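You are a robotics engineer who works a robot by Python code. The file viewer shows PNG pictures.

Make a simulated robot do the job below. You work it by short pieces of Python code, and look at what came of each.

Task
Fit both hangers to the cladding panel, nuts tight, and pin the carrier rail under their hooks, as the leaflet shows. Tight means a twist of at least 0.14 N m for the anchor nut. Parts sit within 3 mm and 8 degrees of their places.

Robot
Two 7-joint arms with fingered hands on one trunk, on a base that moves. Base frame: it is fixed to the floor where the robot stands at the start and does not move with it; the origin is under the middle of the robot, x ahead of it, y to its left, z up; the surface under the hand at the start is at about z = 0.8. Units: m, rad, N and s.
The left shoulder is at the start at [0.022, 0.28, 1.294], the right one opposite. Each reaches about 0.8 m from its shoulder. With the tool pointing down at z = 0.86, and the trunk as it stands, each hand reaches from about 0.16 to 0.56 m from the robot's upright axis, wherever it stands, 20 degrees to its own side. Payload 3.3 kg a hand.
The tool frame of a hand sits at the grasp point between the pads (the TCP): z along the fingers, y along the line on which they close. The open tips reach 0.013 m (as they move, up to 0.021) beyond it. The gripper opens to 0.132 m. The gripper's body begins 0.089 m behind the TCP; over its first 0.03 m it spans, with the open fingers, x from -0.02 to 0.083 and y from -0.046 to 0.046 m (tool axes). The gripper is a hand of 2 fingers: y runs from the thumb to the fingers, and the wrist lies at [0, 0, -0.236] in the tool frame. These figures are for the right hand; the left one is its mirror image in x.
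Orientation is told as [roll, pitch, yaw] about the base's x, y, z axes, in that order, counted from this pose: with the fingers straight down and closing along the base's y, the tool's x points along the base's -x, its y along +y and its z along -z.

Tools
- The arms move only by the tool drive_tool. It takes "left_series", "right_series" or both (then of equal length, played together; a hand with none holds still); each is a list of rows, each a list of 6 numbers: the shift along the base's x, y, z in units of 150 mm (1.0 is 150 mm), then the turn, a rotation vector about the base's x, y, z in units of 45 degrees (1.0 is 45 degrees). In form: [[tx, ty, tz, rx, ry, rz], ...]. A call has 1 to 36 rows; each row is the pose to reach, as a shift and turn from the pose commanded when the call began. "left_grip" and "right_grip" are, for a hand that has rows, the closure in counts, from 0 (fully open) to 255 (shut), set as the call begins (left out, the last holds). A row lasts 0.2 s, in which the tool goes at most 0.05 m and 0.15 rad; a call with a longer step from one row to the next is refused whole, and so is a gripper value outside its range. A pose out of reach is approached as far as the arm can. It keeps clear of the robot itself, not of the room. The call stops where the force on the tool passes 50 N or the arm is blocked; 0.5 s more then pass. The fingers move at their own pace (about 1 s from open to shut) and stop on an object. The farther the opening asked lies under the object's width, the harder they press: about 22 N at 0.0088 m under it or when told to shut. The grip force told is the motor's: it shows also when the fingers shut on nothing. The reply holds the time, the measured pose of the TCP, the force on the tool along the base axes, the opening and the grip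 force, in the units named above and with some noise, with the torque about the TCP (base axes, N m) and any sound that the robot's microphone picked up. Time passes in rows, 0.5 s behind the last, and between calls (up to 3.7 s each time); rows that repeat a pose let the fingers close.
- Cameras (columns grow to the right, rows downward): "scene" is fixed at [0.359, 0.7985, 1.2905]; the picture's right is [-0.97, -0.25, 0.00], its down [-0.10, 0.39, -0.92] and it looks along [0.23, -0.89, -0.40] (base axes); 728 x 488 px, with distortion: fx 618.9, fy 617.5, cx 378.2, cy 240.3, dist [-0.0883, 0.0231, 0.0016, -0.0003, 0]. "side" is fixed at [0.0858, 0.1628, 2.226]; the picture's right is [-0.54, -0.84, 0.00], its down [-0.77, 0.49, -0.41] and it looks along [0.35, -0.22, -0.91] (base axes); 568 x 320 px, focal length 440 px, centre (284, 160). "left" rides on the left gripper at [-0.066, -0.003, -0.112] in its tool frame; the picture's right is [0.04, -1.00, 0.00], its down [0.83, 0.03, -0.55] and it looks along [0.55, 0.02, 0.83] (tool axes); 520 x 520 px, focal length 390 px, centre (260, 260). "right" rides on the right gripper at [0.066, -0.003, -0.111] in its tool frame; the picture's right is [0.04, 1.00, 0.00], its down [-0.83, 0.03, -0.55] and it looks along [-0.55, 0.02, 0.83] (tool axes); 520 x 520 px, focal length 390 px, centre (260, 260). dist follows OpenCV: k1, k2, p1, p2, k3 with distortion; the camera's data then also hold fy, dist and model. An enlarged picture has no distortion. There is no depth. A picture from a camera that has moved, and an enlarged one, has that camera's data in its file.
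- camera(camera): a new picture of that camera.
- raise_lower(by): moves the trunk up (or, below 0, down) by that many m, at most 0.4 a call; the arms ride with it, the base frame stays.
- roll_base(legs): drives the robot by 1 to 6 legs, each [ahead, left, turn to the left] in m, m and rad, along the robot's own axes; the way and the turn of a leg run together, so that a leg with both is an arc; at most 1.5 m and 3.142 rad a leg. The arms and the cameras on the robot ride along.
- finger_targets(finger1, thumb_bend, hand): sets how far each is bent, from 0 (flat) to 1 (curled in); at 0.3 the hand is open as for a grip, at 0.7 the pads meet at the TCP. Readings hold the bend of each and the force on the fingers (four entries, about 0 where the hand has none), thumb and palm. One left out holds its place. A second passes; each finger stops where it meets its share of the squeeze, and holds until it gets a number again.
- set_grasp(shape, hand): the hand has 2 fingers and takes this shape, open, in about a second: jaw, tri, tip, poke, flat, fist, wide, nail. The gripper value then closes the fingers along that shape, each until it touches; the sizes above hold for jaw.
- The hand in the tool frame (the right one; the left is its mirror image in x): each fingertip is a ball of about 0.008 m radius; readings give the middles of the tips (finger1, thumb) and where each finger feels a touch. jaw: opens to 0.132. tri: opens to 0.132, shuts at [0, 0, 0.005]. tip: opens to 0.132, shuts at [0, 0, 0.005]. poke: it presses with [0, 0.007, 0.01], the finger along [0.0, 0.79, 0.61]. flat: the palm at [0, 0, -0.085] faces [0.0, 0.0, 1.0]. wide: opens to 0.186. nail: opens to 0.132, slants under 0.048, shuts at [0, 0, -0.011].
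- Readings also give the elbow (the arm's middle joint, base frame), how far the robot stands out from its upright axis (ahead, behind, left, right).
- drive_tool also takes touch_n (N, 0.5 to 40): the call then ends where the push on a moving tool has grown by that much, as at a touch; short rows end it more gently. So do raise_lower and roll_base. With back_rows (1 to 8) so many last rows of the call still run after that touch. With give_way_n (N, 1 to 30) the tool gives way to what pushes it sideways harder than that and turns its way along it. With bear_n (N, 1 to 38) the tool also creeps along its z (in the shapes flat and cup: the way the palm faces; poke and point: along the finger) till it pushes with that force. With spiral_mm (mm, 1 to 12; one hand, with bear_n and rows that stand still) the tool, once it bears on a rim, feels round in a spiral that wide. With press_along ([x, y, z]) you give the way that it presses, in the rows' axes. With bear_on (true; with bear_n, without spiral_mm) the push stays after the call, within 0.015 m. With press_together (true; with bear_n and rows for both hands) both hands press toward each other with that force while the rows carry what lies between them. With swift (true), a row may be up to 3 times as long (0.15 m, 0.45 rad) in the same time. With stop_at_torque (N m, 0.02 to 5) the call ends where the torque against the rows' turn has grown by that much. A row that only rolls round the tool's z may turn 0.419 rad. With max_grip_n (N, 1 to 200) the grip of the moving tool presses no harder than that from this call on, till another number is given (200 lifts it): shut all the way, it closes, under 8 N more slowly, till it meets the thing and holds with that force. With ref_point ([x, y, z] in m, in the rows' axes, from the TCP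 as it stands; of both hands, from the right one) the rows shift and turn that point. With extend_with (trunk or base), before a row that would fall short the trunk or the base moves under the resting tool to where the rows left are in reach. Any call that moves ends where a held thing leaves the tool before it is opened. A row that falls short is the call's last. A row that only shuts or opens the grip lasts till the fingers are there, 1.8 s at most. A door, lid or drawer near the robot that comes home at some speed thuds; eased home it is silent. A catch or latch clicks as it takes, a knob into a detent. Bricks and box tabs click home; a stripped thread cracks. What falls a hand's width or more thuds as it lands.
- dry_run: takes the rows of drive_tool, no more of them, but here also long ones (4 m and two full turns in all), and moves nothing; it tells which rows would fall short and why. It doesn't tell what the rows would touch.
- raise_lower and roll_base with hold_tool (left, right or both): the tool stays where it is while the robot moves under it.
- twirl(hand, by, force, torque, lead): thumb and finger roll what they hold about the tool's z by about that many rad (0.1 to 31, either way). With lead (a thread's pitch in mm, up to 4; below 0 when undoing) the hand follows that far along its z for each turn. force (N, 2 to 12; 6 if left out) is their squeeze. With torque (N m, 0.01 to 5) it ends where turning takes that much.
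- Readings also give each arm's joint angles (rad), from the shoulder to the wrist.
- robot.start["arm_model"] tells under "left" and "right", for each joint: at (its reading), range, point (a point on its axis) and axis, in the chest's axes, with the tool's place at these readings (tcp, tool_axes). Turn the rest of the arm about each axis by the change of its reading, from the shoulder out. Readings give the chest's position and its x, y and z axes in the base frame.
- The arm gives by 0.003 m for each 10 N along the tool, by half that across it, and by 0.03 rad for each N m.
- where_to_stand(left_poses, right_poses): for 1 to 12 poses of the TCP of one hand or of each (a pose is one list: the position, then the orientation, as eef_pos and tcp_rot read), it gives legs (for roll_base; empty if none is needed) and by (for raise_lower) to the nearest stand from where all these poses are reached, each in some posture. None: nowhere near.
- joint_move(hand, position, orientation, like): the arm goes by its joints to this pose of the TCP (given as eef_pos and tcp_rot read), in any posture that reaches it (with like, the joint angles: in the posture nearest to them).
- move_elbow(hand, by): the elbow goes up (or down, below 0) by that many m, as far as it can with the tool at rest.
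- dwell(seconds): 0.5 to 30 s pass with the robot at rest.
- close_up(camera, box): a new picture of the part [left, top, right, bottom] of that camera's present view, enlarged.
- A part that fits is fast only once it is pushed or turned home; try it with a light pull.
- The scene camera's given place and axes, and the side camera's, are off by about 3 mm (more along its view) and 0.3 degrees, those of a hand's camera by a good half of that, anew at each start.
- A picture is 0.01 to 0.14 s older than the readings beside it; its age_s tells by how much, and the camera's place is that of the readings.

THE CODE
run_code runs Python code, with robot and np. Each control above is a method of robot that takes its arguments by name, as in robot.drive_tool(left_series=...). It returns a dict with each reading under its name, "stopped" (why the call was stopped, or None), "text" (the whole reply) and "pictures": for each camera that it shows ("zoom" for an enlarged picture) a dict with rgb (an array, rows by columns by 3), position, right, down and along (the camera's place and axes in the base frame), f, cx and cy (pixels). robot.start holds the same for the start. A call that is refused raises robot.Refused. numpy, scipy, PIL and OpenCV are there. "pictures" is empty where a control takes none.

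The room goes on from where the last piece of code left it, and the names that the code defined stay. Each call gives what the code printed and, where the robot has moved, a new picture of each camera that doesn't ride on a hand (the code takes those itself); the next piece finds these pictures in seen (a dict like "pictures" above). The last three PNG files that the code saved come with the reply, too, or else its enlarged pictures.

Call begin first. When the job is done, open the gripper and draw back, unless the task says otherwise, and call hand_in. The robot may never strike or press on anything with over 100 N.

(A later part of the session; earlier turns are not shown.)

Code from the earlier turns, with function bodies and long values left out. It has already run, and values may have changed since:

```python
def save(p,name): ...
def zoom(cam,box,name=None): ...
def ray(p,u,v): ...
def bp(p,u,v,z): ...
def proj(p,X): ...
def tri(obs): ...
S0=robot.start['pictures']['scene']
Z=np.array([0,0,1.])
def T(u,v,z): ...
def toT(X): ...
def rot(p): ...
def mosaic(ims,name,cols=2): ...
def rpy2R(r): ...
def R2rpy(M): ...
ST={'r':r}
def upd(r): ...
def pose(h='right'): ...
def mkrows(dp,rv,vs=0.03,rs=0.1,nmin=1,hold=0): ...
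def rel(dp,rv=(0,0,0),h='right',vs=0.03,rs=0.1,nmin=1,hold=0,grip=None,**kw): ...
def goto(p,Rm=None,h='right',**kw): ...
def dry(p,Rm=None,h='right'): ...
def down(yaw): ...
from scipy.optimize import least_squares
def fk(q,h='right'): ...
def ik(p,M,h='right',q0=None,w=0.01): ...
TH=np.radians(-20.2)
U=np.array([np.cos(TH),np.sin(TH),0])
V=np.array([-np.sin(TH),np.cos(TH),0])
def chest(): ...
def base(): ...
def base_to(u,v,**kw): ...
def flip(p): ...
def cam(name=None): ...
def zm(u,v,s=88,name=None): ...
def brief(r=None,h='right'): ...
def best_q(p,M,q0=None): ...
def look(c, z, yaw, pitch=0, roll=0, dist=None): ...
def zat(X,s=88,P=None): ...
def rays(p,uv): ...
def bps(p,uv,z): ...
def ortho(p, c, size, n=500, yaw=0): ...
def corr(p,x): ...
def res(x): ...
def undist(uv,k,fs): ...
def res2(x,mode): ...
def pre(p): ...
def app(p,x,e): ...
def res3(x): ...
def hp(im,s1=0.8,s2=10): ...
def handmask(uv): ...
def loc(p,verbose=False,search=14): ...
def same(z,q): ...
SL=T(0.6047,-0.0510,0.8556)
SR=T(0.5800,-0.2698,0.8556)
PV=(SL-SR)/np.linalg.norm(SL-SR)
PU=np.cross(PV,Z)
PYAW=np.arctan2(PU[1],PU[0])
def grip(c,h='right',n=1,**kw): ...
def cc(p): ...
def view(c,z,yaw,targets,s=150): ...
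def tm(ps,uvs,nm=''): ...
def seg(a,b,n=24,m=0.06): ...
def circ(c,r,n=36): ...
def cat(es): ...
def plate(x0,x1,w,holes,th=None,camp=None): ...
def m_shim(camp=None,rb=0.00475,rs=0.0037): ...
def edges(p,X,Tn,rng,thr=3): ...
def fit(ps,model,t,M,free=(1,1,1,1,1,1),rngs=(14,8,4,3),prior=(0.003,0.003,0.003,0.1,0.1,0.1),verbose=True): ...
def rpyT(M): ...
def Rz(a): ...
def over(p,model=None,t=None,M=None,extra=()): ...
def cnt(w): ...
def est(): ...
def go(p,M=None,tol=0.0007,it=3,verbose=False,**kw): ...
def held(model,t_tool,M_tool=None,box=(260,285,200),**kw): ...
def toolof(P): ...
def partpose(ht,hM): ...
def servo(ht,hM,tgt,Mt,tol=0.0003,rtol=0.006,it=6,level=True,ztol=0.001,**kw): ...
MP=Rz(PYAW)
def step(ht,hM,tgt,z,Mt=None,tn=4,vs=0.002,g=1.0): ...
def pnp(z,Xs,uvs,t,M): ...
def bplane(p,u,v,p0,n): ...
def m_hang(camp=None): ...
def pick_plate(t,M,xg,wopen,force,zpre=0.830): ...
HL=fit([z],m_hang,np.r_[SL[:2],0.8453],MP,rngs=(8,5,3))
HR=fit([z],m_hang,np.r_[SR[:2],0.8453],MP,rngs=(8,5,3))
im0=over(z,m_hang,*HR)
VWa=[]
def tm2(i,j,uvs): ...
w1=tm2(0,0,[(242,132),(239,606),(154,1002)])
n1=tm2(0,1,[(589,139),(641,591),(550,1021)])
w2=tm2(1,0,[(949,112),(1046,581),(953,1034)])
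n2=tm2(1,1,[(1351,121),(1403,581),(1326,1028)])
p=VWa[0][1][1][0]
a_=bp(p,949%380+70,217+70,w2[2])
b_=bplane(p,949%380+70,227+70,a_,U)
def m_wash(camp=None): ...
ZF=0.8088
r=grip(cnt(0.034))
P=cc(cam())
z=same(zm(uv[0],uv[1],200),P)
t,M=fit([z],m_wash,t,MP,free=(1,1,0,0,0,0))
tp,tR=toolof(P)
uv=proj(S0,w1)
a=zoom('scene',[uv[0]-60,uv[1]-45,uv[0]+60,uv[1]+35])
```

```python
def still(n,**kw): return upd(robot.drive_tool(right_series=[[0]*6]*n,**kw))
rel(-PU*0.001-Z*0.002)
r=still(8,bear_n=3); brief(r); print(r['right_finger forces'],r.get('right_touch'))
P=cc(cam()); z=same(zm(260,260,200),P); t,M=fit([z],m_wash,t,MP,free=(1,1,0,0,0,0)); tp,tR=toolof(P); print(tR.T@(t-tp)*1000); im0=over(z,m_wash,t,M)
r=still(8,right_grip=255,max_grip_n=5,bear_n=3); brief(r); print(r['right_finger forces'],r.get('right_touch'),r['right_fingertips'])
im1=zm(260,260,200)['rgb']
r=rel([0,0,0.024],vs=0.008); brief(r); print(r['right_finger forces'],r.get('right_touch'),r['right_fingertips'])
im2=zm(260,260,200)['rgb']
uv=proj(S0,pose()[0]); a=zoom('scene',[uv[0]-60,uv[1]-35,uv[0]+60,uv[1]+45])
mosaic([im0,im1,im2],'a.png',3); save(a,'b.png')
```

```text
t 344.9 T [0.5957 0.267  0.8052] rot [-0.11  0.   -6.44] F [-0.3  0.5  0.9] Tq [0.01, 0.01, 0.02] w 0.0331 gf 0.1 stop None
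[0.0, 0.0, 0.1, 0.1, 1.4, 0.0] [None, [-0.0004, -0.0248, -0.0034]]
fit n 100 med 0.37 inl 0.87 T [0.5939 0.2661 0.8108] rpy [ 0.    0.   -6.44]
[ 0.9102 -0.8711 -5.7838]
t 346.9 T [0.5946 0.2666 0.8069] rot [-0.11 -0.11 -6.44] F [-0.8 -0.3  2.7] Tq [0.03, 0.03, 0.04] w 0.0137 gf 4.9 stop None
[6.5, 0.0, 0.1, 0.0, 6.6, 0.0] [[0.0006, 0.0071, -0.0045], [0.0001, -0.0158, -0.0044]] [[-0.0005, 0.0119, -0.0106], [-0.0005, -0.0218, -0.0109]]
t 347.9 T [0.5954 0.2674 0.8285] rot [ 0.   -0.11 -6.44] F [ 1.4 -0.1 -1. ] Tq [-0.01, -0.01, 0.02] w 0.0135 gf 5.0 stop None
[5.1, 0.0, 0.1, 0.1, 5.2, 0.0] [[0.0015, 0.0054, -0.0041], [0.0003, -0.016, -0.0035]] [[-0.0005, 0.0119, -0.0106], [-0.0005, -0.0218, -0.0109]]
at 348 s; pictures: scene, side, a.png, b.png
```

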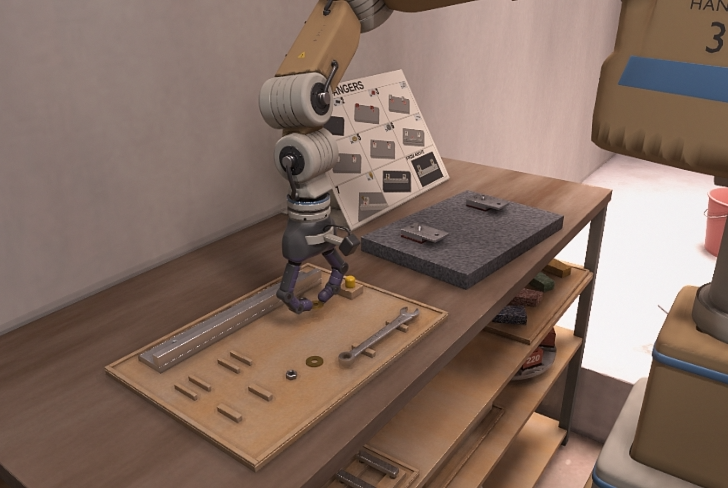

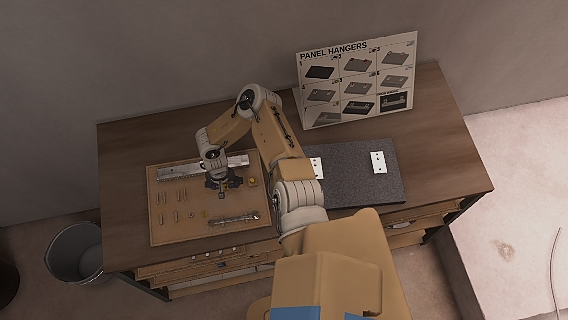

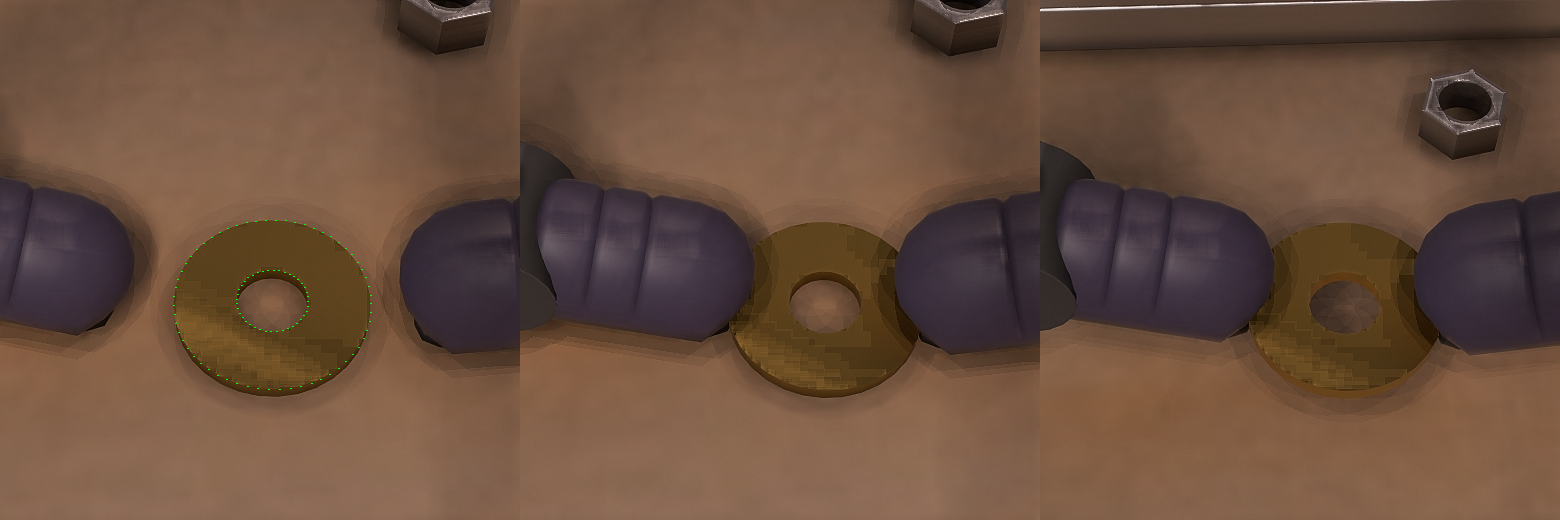

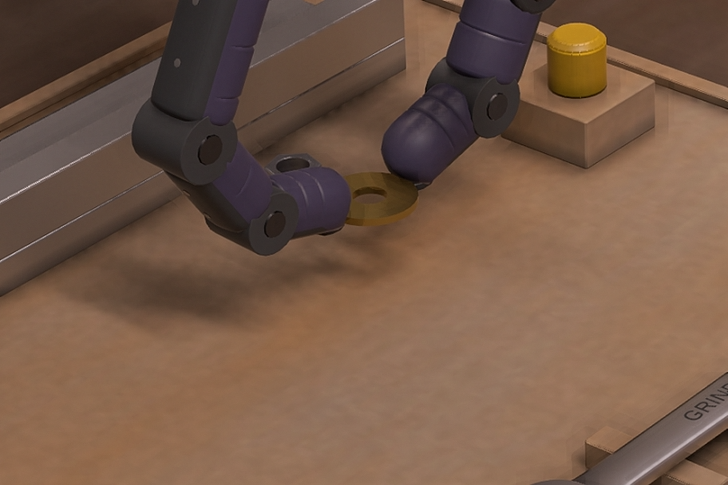

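```python
def m_wash2(camp=None):
    X,Tn=circ((0,0,0),0.012,72); k=abs(X[:,1])<0.0085
    X=X[k];Tn=Tn[k]
    if camp is not None:
        X=X.copy(); X[(X[:,:2]@camp[:2])>0.012**2,2]=-0.002
    return cat([(X,Tn),circ((0,0,0),0.00436,40)])
WB=dict(box=(275,275,120))
ht,hM,im=held(m_wash2,np.array([0.001,-0.0048,-0.0050]),free=(1,1,1,1,1,0),prior=(0.002,0.002,0.0005,0.05,0.05,0.05),**WB)
goto(T(0.6,0.28,0.90),down(PYAW),vs=0.015)
base_to(0.05,-0.28); brief()
goto(np.r_[SL[:2],0.875]+PV*0.005,down(PYAW),vs=0.015)
ht,hM,im=held(m_wash2,ht,hM,free=(1,1,1,1,1,0),prior=(0.002,0.002,0.0003,0.05,0.05,0.05),**WB)
t,M,P=servo(ht,hM,np.r_[SL[:2],SL[2]+0.002+0.002],None,tol=0.0005,it=4)
z=same(zm(*WB['box']),P); mosaic([im,over(z,m_wash2,t,M,[SL])],'a.png')
```

```text
held at [ 0.48 -4.89 -4.87] rpy [0.7  0.24 0.  ]
base [ 0.0486 -0.2782 90.5592] None
t 352.2 T [ 0.598  -0.0584  0.8991] rot [-0.29  0.06 -6.33] F [-1.3 -0.2 -0.6] Tq [0.02, 0.0, 0.01] w 0.0134 gf 5.4 stop None
held at [ 0.52 -4.85 -4.94] rpy [0.88 0.55 0.  ]
  err mm [  1.15  -0.74 -21.48] deg [0. 0. 0.] F [0.4 0.  0.3] 
  err mm [-0.15  0.85  0.17] deg [0. 0. 0.] F [ 0.4 -0.5  0.2] 
  err mm [-0.19  0.78 -0.17] deg [0. 0. 0.] F [0.2 0.5 0.4] 
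  err mm [-0.35  0.38 -0.47] deg [0. 0. 0.] F [-0.2 -0.6  0. ] 
  err mm [ 0.98 -0.4  -0.69] deg [0. 0. 0.] F [-0.2  0.2 -0.2]
at 356 s; pictures: scene, side, a.png
```

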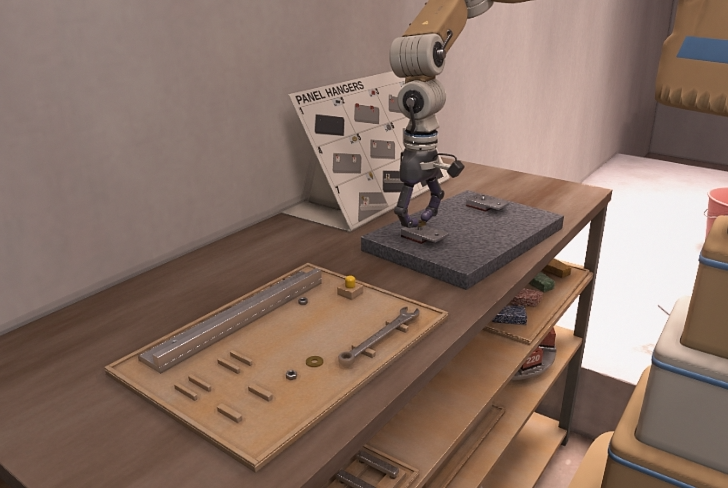

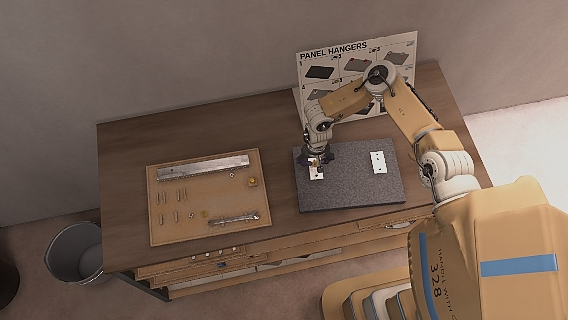

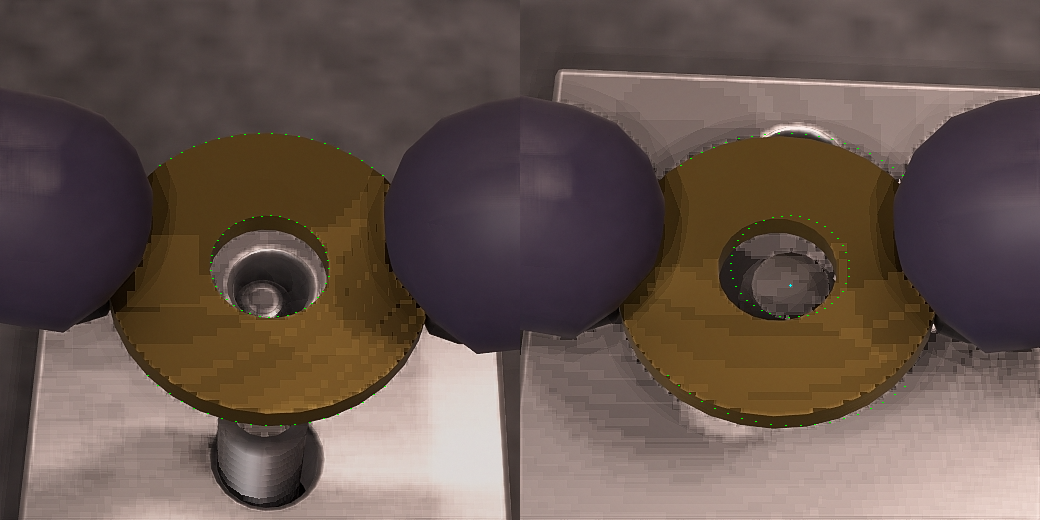

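```python
def hop(d,up=0.005):
    d=np.array(d,float)
    pts=[d+Z*up,d+Z*up,d+Z*up*0.66,d+Z*up*0.33,d,d]
    return upd(robot.drive_tool(right_series=[[float(x) for x in np.r_[p/0.15,0,0,0]] for p in pts]))
HS={}
def sense(verbose=True):
    P=loc(cam()); z=same(zm(*HS['box']),P); tp,tR=toolof(P)
    t,M=fit([z],HS['model'],tp+tR@HS['t'],tR@HS['M'],verbose=False,**HS['kw'])
    HS['t']=tR.T@(t-tp); HS['M']=tR.T@M
    if 'z' in HS:
        # keep the known height in the hand: slide along the viewing ray
        c=tR.T@(P['position']-tp); HS['t']=c+(HS['t']-c)*(HS['z']-c[2])/(HS['t'][2]-c[2]); t=tp+tR@HS['t']
    HS['im']=over(z,HS['model'],t,M,HS.get('extra',()))
    return t,M,P
def show(t,M,tgt):
    r=ST['r']; print('  z',t[2].round(4),'err',(toT(tgt-t)[:2]*1000).round(2),'rpy',rpyT(M),'held',(HS['t']*1000).round(2),'F',toT(np.array(r['right_wrist_force'])).round(1),'w',r['right_width'],'STOP' if r['stopped'] else '')
def align(tgt,z,tol=0.0003,it=6):
    for k in range(it+1):
        t,M,P=sense(); show(t,M,tgt); d=np.r_[(tgt-t)[:2],z-t[2]]
        if (k>0 and np.linalg.norm(d[:2])<tol and abs(d[2])<0.001) or k==it: break
        hop(d*(0.8 if np.linalg.norm(d)<0.002 else 1))
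    return t,M,P
def lower(tgt,z,g=0.0,tn=3,vs=0.001):
    t,M,P=sense(); r=rel(np.r_[(tgt-t)[:2]*g,z-t[2]],vs=vs,touch_n=tn); t,M,P=sense(); show(t,M,tgt); return t,M,r
HS.update(model=m_wash2,box=(275,275,120),t=ht,M=hM,z=-0.0049,kw=dict(free=(1,1,1,1,1,0),prior=(0.002,0.002,0.0003,0.03,0.03,0.05),rngs=(20,12,6,3)),extra=[SL])
t,M,P=align(SL,SL[2]+0.002+0.0015)
save({'rgb':HS['im']},'a.png')
```

```text
z 0.8602 err [ 1.14 -1.31] rpy [-1.84  0.45 -6.31] held [ 0.78 -3.96 -4.9 ] F [-0.2  0.2 -0.2] w 0.0129 
  z 0.8589 err [-0.71  0.54] rpy [-0.9   0.45 -6.29] held [ 0.66 -4.58 -4.9 ] F [-0.3 -0.1  0.5] w 0.013 
  z 0.8588 err [ 0.39 -0.22] rpy [-0.58  0.4  -6.28] held [ 0.65 -4.68 -4.9 ] F [-1.  -0.5 -0.9] w 0.013 
  z 0.8592 err [-0.35  0.22] rpy [-0.52  0.47 -6.28] held [ 0.64 -4.68 -4.9 ] F [-0.8 -0.3  0.1] w 0.013 
  z 0.859 err [-0.62  0.15] rpy [-0.52  0.43 -6.27] held [ 0.65 -4.69 -4.9 ] F [ 1.5 -0.1  0.2] w 0.013 
  z 0.8596 err [-0.29 -0.93] rpy [-0.5   0.55 -6.27] held [ 0.66 -4.69 -4.9 ] F [0.8 0.1 0.1] w 0.013 
  z 0.8581 err [0.99 0.48] rpy [-0.49  0.41 -6.29] held [ 0.65 -4.7  -4.9 ] F [-0.4  1.2 -0.2] w 0.013
at 364 s; pictures: scene, side, a.png
```

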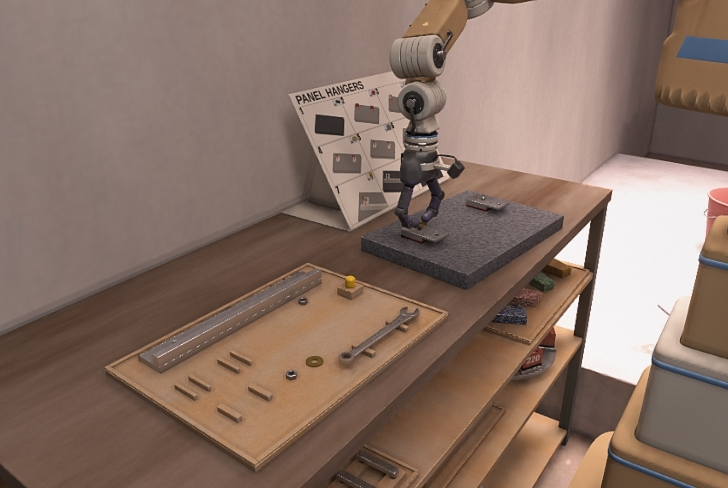

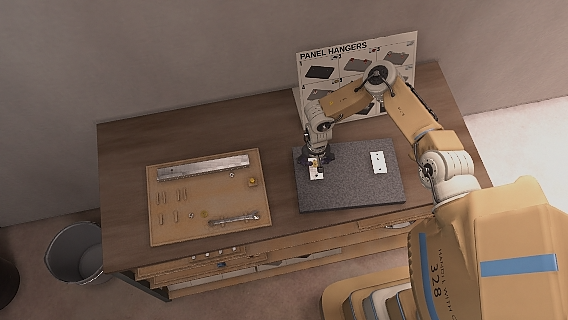

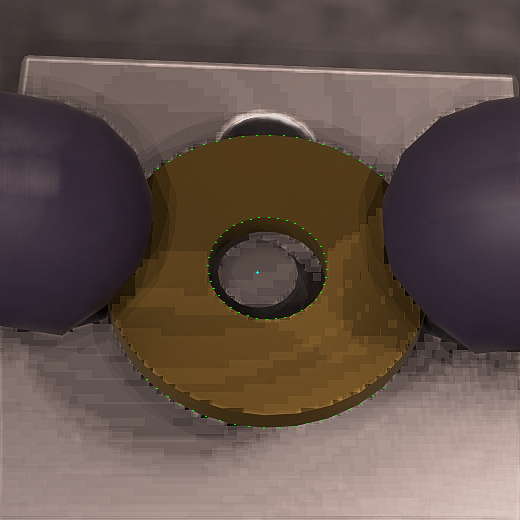

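```python
ims=[]
for zt,g in [(0.8562,0.6),(0.8535,0.4),(0.850,0.3),(0.845,0.2)]:
    t,M,r=lower(SL,zt,g=g,tn=2.2); ims.append(HS['im'])
    if r['stopped']: break
mosaic(ims,'a.png',2)
```

```text
z 0.8568 err [-0.72  0.25] rpy [-0.36  0.67 -6.26] held [ 0.58 -4.72 -4.9 ] F [-0.2  0.   1.1] w 0.0131 
  z 0.8527 err [-0.38 -0.02] rpy [-0.36  0.29 -6.3 ] held [ 0.62 -4.74 -4.9 ] F [ 0.6  0.5 -0.6] w 0.0131 
  z 0.8505 err [-0.2   0.01] rpy [-0.35  0.25 -6.29] held [ 0.64 -4.75 -4.9 ] F [-0.5  0.4  0.3] w 0.0131 
  z 0.8483 err [-0.12  0.13] rpy [ 0.08  0.18 -6.28] held [ 0.55 -4.88 -4.9 ] F [-0.4  0.5  2.1] w 0.0132 STOP
at 368 s; pictures: scene, side, a.png
```

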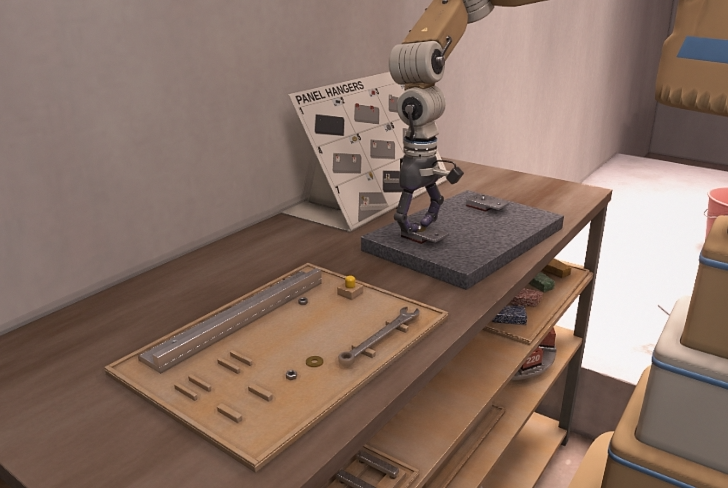

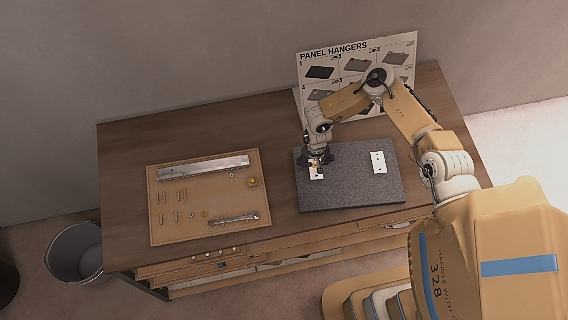

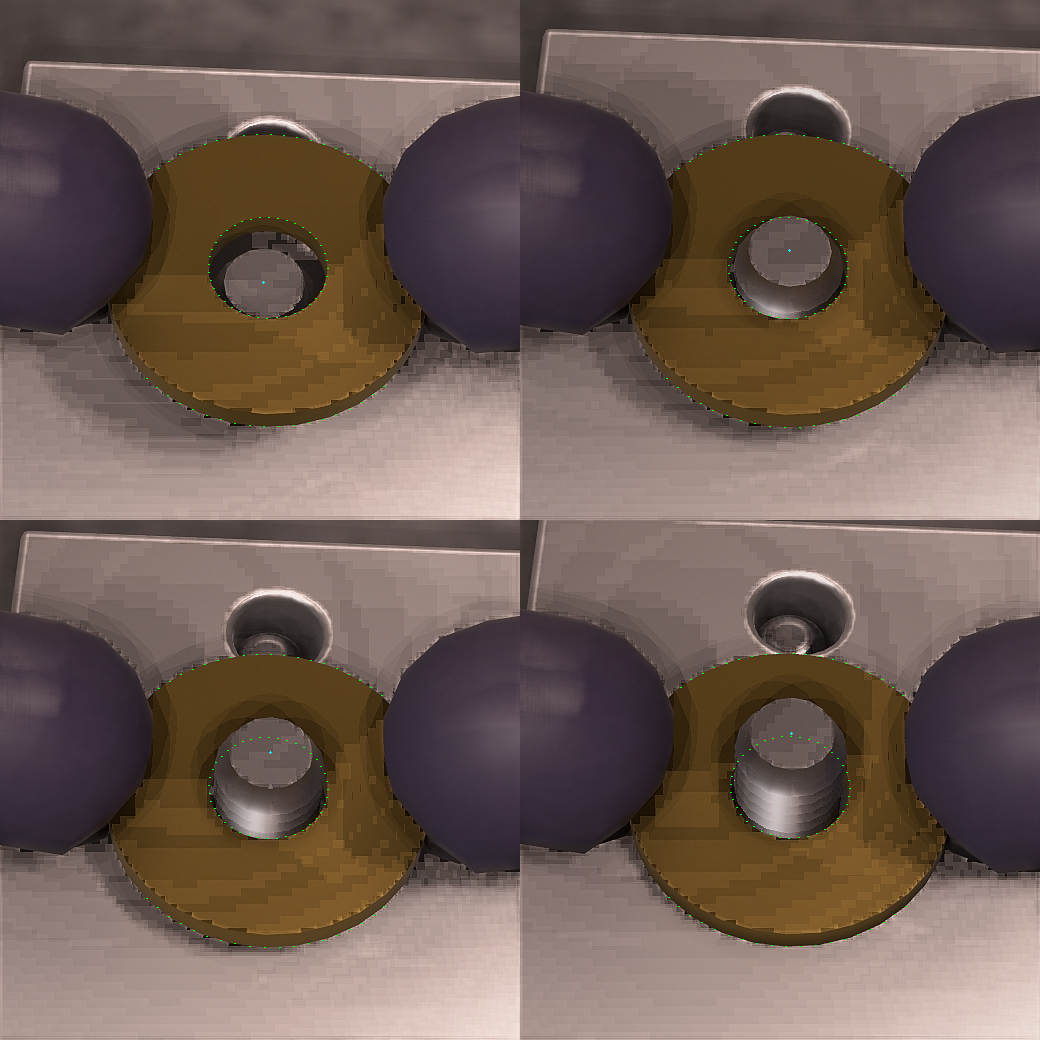

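```python
rel(Z*0.0007); r=grip(cnt(0.036)); brief(r); rel(Z*0.025,vs=0.008)
P=loc(cam()); uv=proj(P,np.r_[SL[:2],0.845]-PU*0.012); z=same(zm(uv[0],uv[1],260),P)
fit([z],m_wash2,np.r_[SL[:2],0.8473],MP,rngs=(8,5,3),free=(1,1,1,1,1,0)); fit([z],m_hang,*HL,free=(1,1,0,0,0,1),rngs=(6,3)); im0=z['rgb']
yw=TH+np.radians(45)
goto(T(0.56,-0.02,0.90),down(yw))
base_to(0.05,0.12); brief()
def nail_over(c,yaw,model,ztop,wopen,Mm=None,free=(1,1,0,0,0,0)):
    Mm=Rz(yaw) if Mm is None else Mm
    goto(np.r_[c[:2],0.85],down(yaw)); r=grip(cnt(wopen))
    go(np.r_[c[:2],ZF+0.012],down(yaw),vs=0.015,tol=0.001)
    P=cc(cam()); uv=proj(P,c); z=same(zm(uv[0],uv[1],160),P); t,M=fit([z],model,np.r_[c[:2],ztop],Mm,free=free,rngs=(20,12,6,3))
    go(np.r_[t[:2],ZF+0.004],down(yaw))
    P=cc(cam()); uv=proj(P,t); z=same(zm(uv[0],uv[1],160),P); t,M=fit([z],model,t,M,free=free,rngs=(20,12,6,3)); tp,tR=toolof(P); print(tR.T@(t-tp)*1000)
    return t,M,tp,over(z,model,t,M)
t,M,tp,im=nail_over(w2,yw,m_wash,0.8108,0.034)
mosaic([im0,im],'a.png')
```

```text
t 369.5 T [ 0.6056 -0.0456  0.845 ] rot [ 0.   -0.06 -6.27] F [ 0.6 -0.3 -0.3] Tq [-0.03, -0.01, 0.05] w 0.0358 gf 0.0 stop None
fit n 77 med 0.2 inl 0.83 T [ 0.6051 -0.0516  0.848 ] rpy [-0.24 -0.13 -6.44]
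fit n 201 med 0.54 inl 0.65 T [ 0.6042 -0.0516  0.8453] rpy [ 0.49 -0.77 -6.66]
base [ 0.0497  0.119  90.33  ] None
t 376.3 T [0.5636 0.3732 0.8995] rot [ 0.06  0.23 44.67] F [ 1.2  0.2 -0.5] Tq [0.0, -0.02, 0.01] w 0.0362 gf 0.1 stop None
fit n 100 med 0.12 inl 1.0 T [0.5235 0.3494 0.8108] rpy [ 0.  0. 45.]
fit n 100 med 0.48 inl 1.0 T [0.5238 0.3506 0.8108] rpy [ 0.  0. 45.]
[-0.9609 -0.2057  1.9075]
at 382 s; pictures: scene, side, a.png
```

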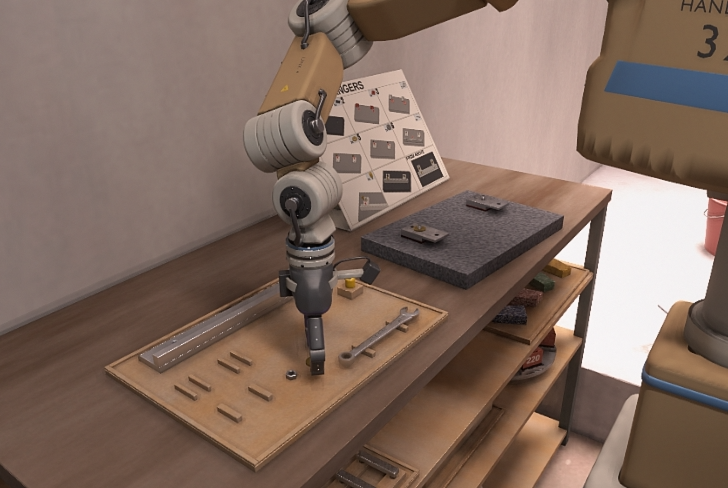

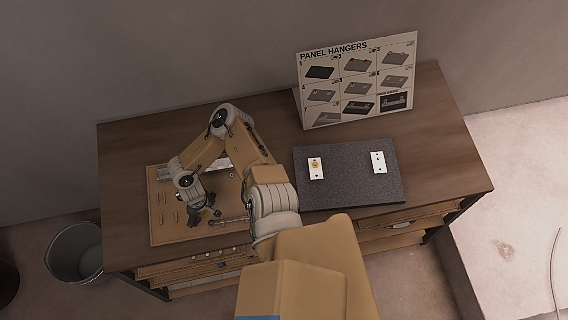

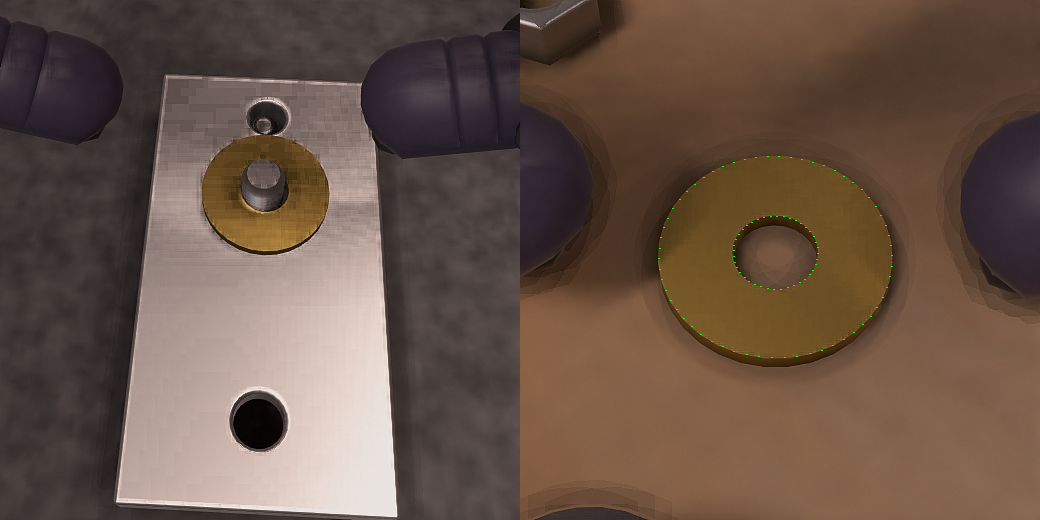

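```python
def nail_pick(t,tp,force=5):
    rel(np.r_[(t-tp)[:2]*0.6,-0.002])
    r=still(8,bear_n=3); brief(r); print(r['right_finger forces'],r.get('right_touch'))
    r=still(8,right_grip=255,max_grip_n=force,bear_n=3); brief(r); print(r['right_finger forces'],r.get('right_touch'),r['right_fingertips'])
    im1=zm(260,270,160)['rgb']
    r=rel([0,0,0.024],vs=0.008); brief(r); print(r['right_finger forces'],r.get('right_touch'),r['right_fingertips'])
    return im1,zm(260,270,160)['rgb']
im1,im2=nail_pick(t,tp)
mosaic([im1,im2],'a.png')
```

```text
t 384.2 T [0.523 0.35  0.806] rot [-0.11 -0.29 44.72] F [ 0.3 -0.1  3. ] Tq [0.04, 0.0, 0.03] w 0.0345 gf 0.0 stop None
[2.3, 0.1, 0.0, 0.0, 0.7, 0.0] [[0.0016, 0.0199, -0.0031], [-0.0003, -0.0257, -0.0026]]
t 386.0 T [0.5233 0.3502 0.806 ] rot [-0.11 -0.29 44.72] F [-0.1  0.7  2.4] Tq [-0.01, 0.01, 0.01] w 0.0161 gf 4.6 stop None
[5.6, 0.0, 0.1, 0.0, 5.9, 0.0] [[0.0001, 0.011, -0.0037], [-0.0012, -0.0126, -0.0041]] [[0.0001, 0.0153, -0.0115], [0.0004, -0.0183, -0.0113]]
t 387.0 T [0.5243 0.3486 0.8287] rot [-0.11 -0.29 44.72] F [0.6 0.7 0.1] Tq [0.0, -0.03, 0.01] w 0.0152 gf 5.0 stop None
[4.4, 0.0, 0.0, 0.0, 4.4, 0.0] [[0.0014, 0.0102, -0.0043], [-0.0014, -0.0133, -0.0034]] [[0.0001, 0.0153, -0.0115], [0.0004, -0.0183, -0.0113]]
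at 387 s; pictures: scene, side, a.png
```

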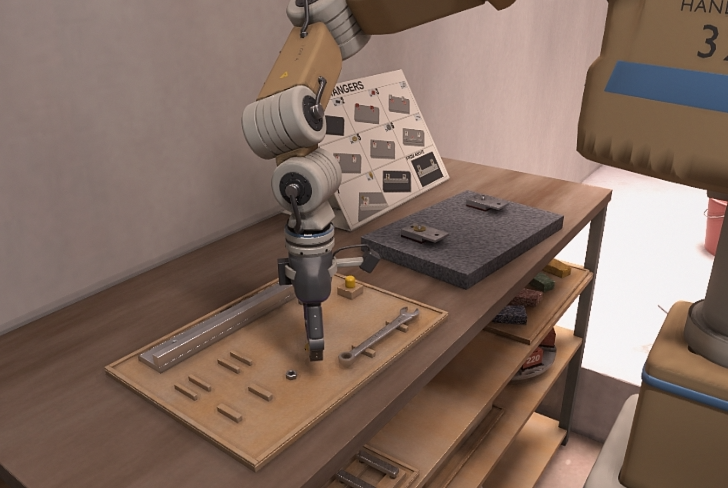

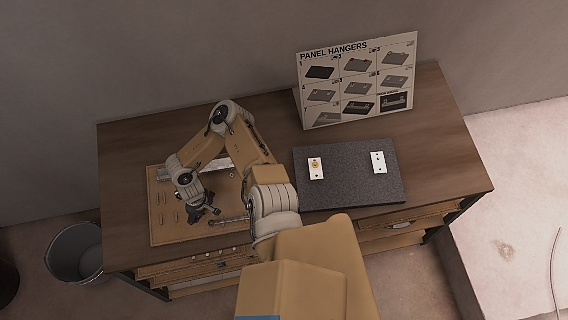

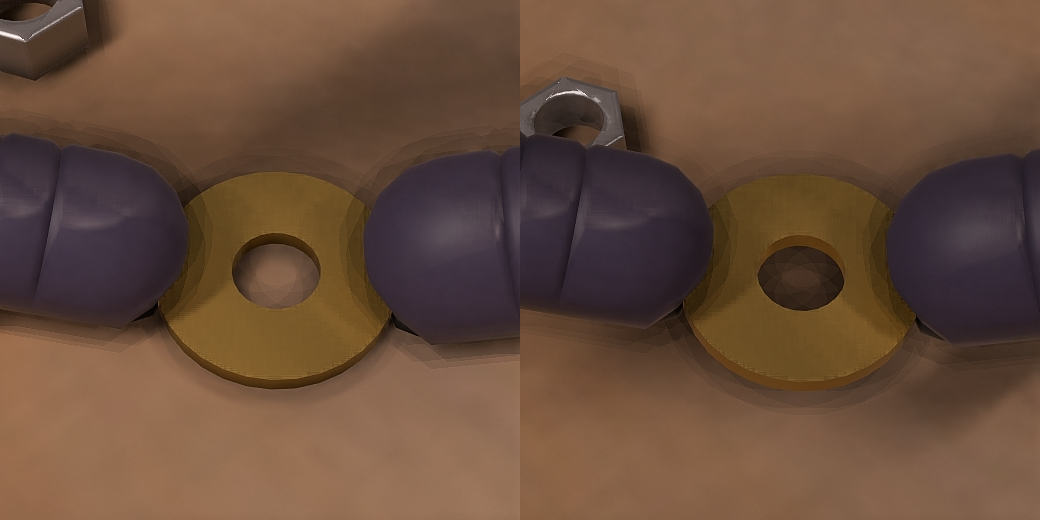

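```python
WB=dict(box=(266,275,120))
ht,hM,im=held(m_wash2,np.array([0.0,-0.0018,-0.0049]),free=(1,1,1,1,1,0),prior=(0.002,0.002,0.0003,0.05,0.05,0.05),rngs=(25,14,8,4,3),**WB)
goto(T(0.57,0.33,0.90),down(PYAW),vs=0.015,rs=0.07)
base_to(0.05,-0.36); brief()
goto(np.r_[SR[:2],0.875]+PV*0.002,down(PYAW),vs=0.015)
HS.update(box=WB['box'],t=ht,M=hM,extra=[SR])
t,M,P=align(SR,SR[2]+0.002+0.002,tol=0.0005,it=5)
ims=[HS['im']]
for zt,g in [(0.8562,0.6),(0.8535,0.4),(0.850,0.3),(0.845,0.2)]:
    t,M,r=lower(SR,zt,g=g,tn=2.2); ims.append(HS['im'])
    if r['stopped']: break
mosaic(ims,'a.png',3)
```

```text
held at [-0.42 -1.47 -4.71] rpy [ 1.71  0.44 -0.  ]
base [ 0.0508 -0.3633 90.2727] None
t 392.7 T [ 0.5703 -0.1506  0.8994] rot [-0.29  0.34 -6.21] F [-0.1  0.6 -0.1] Tq [0.04, 0.02, -0.03] w 0.0155 gf 4.8 stop None
  z 0.8799 err [-0.22 -1.32] rpy [-0.86  0.3  -6.2 ] held [-0.18 -1.23 -4.9 ] F [-0.5  0.5  0.3] w 0.0148 
  z 0.8601 err [ 0.04 -0.75] rpy [-0.92  0.43 -6.23] held [-0.21 -1.23 -4.9 ] F [-0.8 -0.3 -0.1] w 0.0148 
  z 0.8593 err [-0.37  0.11] rpy [-0.89  0.52 -6.24] held [-0.2  -1.24 -4.9 ] F [ 0.2 -0.6 -1.1] w 0.0148 
  z 0.8569 err [-0.43  0.56] rpy [ 0.75  0.6  -6.21] held [-0.28 -1.49 -4.9 ] F [ 0.  -0.1  0.2] w 0.0153 
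  z 0.8542 err [-0.27  0.7 ] rpy [ 2.59  0.25 -6.19] held [-0.37 -1.64 -4.9 ] F [-0.2  1.2  0.6] w 0.0158 
  z 0.8494 err [-0.22  0.48] rpy [ 2.8  0.2 -6.2] held [-0.37 -1.72 -4.9 ] F [-0.4  0.5 -0.2] w 0.0158 
  z 0.8486 err [-0.39  0.49] rpy [ 0.32  0.27 -6.2 ] held [-0.37 -1.32 -4.9 ] F [-0.1  0.3 -0.2] w 0.0157 STOP
at 402 s; pictures: scene, side, a.png
```

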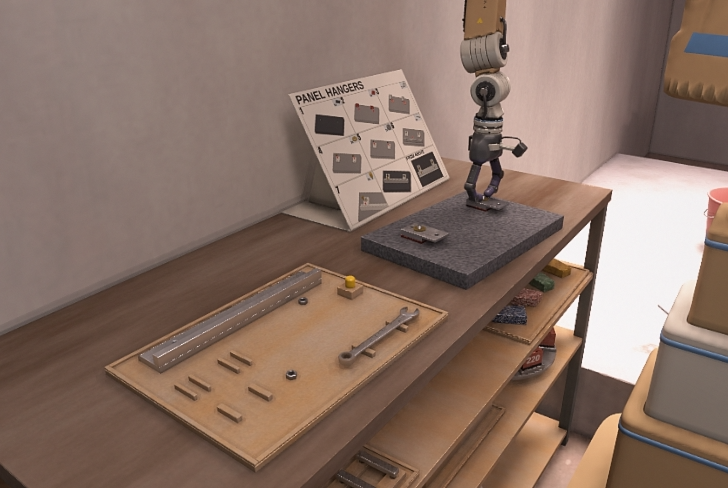

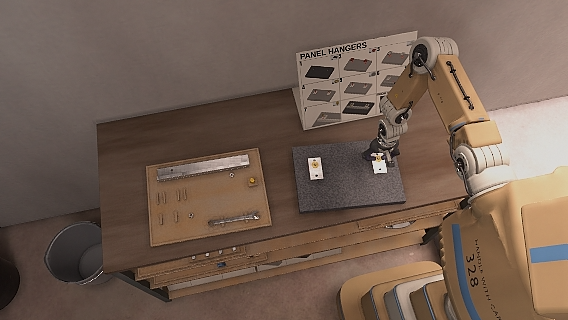

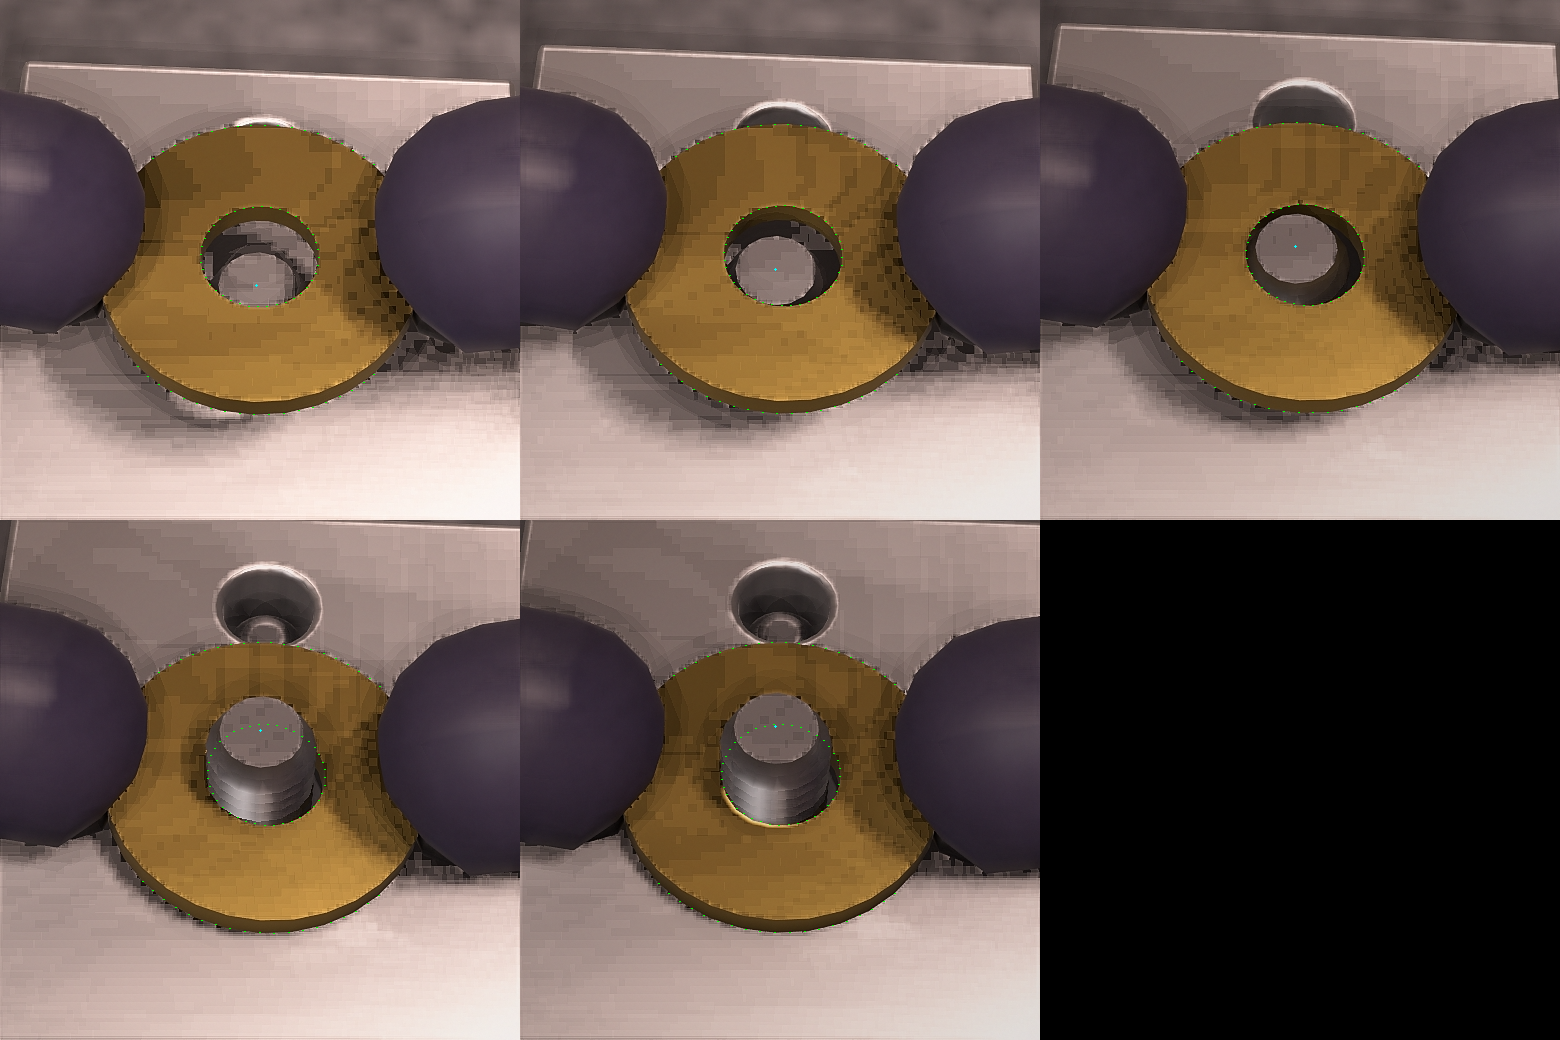

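```python
rel(Z*0.0007); r=grip(cnt(0.036)); rel(Z*0.025,vs=0.008)
P=loc(cam()); uv=proj(P,np.r_[SR[:2],0.845]-PU*0.012); z=same(zm(uv[0],uv[1],260),P)
fit([z],m_wash2,np.r_[SR[:2],0.8473],MP,rngs=(8,5,3),free=(1,1,1,1,1,0)); fit([z],m_hang,*HR,free=(1,1,0,0,0,1),rngs=(6,3)); im0=z['rgb']
def m_nut(camp=None,skip=()):
    cs=[0.0074*np.array([np.cos(a),np.sin(a),0]) for a in np.radians(np.arange(0,360,60))]; es=[]
    for i in range(6):
        if i in skip: continue
        a,b=cs[i],cs[(i+1)%6]; n=(a+b)/2; dz=0
        if camp is not None and n@(camp-n)>0: es.append(seg(a*1.01-Z*0.0063,b*1.01-Z*0.0063,12,0.12))
        else: es.append(seg(a,b,12,0.12))
    es.append(circ((0,0,0),0.0043,30))
    return cat(es)
yn=TH+np.radians(59.3)
goto(T(0.56,-0.13,0.90),down(yn))
base_to(0.05,0.14); brief()
t,M,tp,im=nail_over(n2,yn,m_nut,0.8152,0.023,free=(1,1,0,0,0,1))
mosaic([im0,im],'a.png')
```

```text
fit n 78 med 0.21 inl 0.87 T [ 0.5809 -0.2702  0.8474] rpy [-0.41 -0.43 -6.44]
fit n 202 med 0.49 inl 0.65 T [ 0.5803 -0.2699  0.8451] rpy [ 0.17 -0.82 -6.58]
base [ 0.0514  0.1302 90.5019] None
t 411.7 T [0.5577 0.3694 0.9015] rot [ 0.34  0.34 58.99] F [-0.5  0.5 -0.9] Tq [-0.06, 0.01, 0.01] w 0.0365 gf 0.1 stop None
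fit n 102 med 0.54 inl 0.96 T [0.5264 0.3913 0.8152] rpy [ 0.    0.   58.21]
fit n 102 med 0.81 inl 0.55 T [0.5264 0.392  0.8152] rpy [ 0.   0.  57.9]
[ 0.0327 -1.4722 -2.4862]
at 416 s; pictures: scene, side, a.png
```

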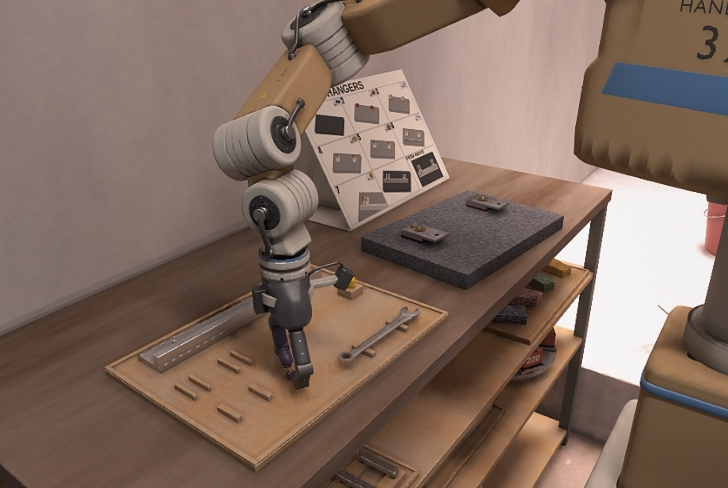

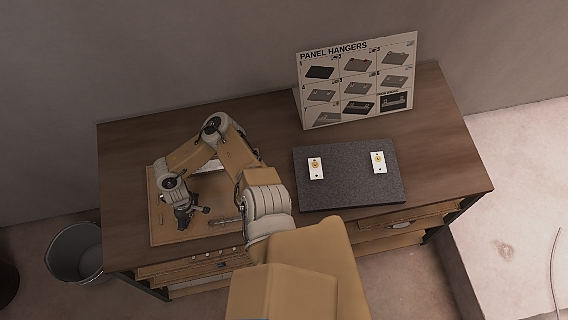

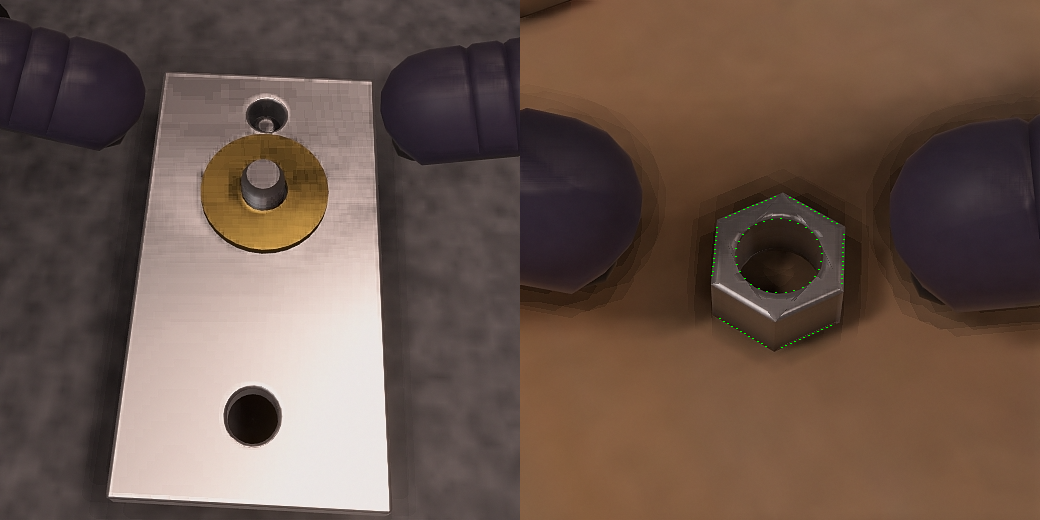

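```python
im1,im2=nail_pick(t,tp)
uv=proj(S0,pose()[0]); a=zoom('scene',[uv[0]-60,uv[1]-35,uv[0]+60,uv[1]+45])
mosaic([im1,im2,a['rgb'][:,104:-104]],'a.png',3)
```

```text
t 418.5 T [0.5273 0.3922 0.8058] rot [-0.11 -0.17 59.45] F [-0.1 -2.   3.5] Tq [0.05, -0.03, -0.03] w 0.0242 gf 0.0 stop None
[1.9, 0.0, 0.0, 0.1, 1.8, 0.0] [[0.0006, 0.0173, -0.0037], [-0.0001, -0.02, -0.0045]]
t 420.3 T [0.5276 0.3923 0.8058] rot [-0.11 -0.17 59.45] F [-0.1  0.3  2.1] Tq [0.04, -0.01, -0.01] w 0.0098 gf 5.9 stop None
[4.5, 0.0, 0.0, 0.1, 4.8, 0.1] [[0.0003, 0.0055, -0.0088], [0.0, -0.0082, -0.0093]] [[-0.0006, 0.0111, -0.0107], [-0.0008, -0.0145, -0.0118]]
t 421.3 T [0.5264 0.3927 0.8279] rot [-0.06 -0.29 59.45] F [-0.7  0.4  0.4] Tq [-0.02, -0.01, 0.01] w 0.0086 gf 4.8 stop None
[2.9, 0.0, 0.0, 0.0, 2.9, 0.0] [[-0.0003, 0.005, -0.0055], [-0.0002, -0.008, -0.0051]] [[-0.0006, 0.0111, -0.0107], [-0.0007, -0.013, -0.0126]]
at 421 s; pictures: scene, side, a.png
```

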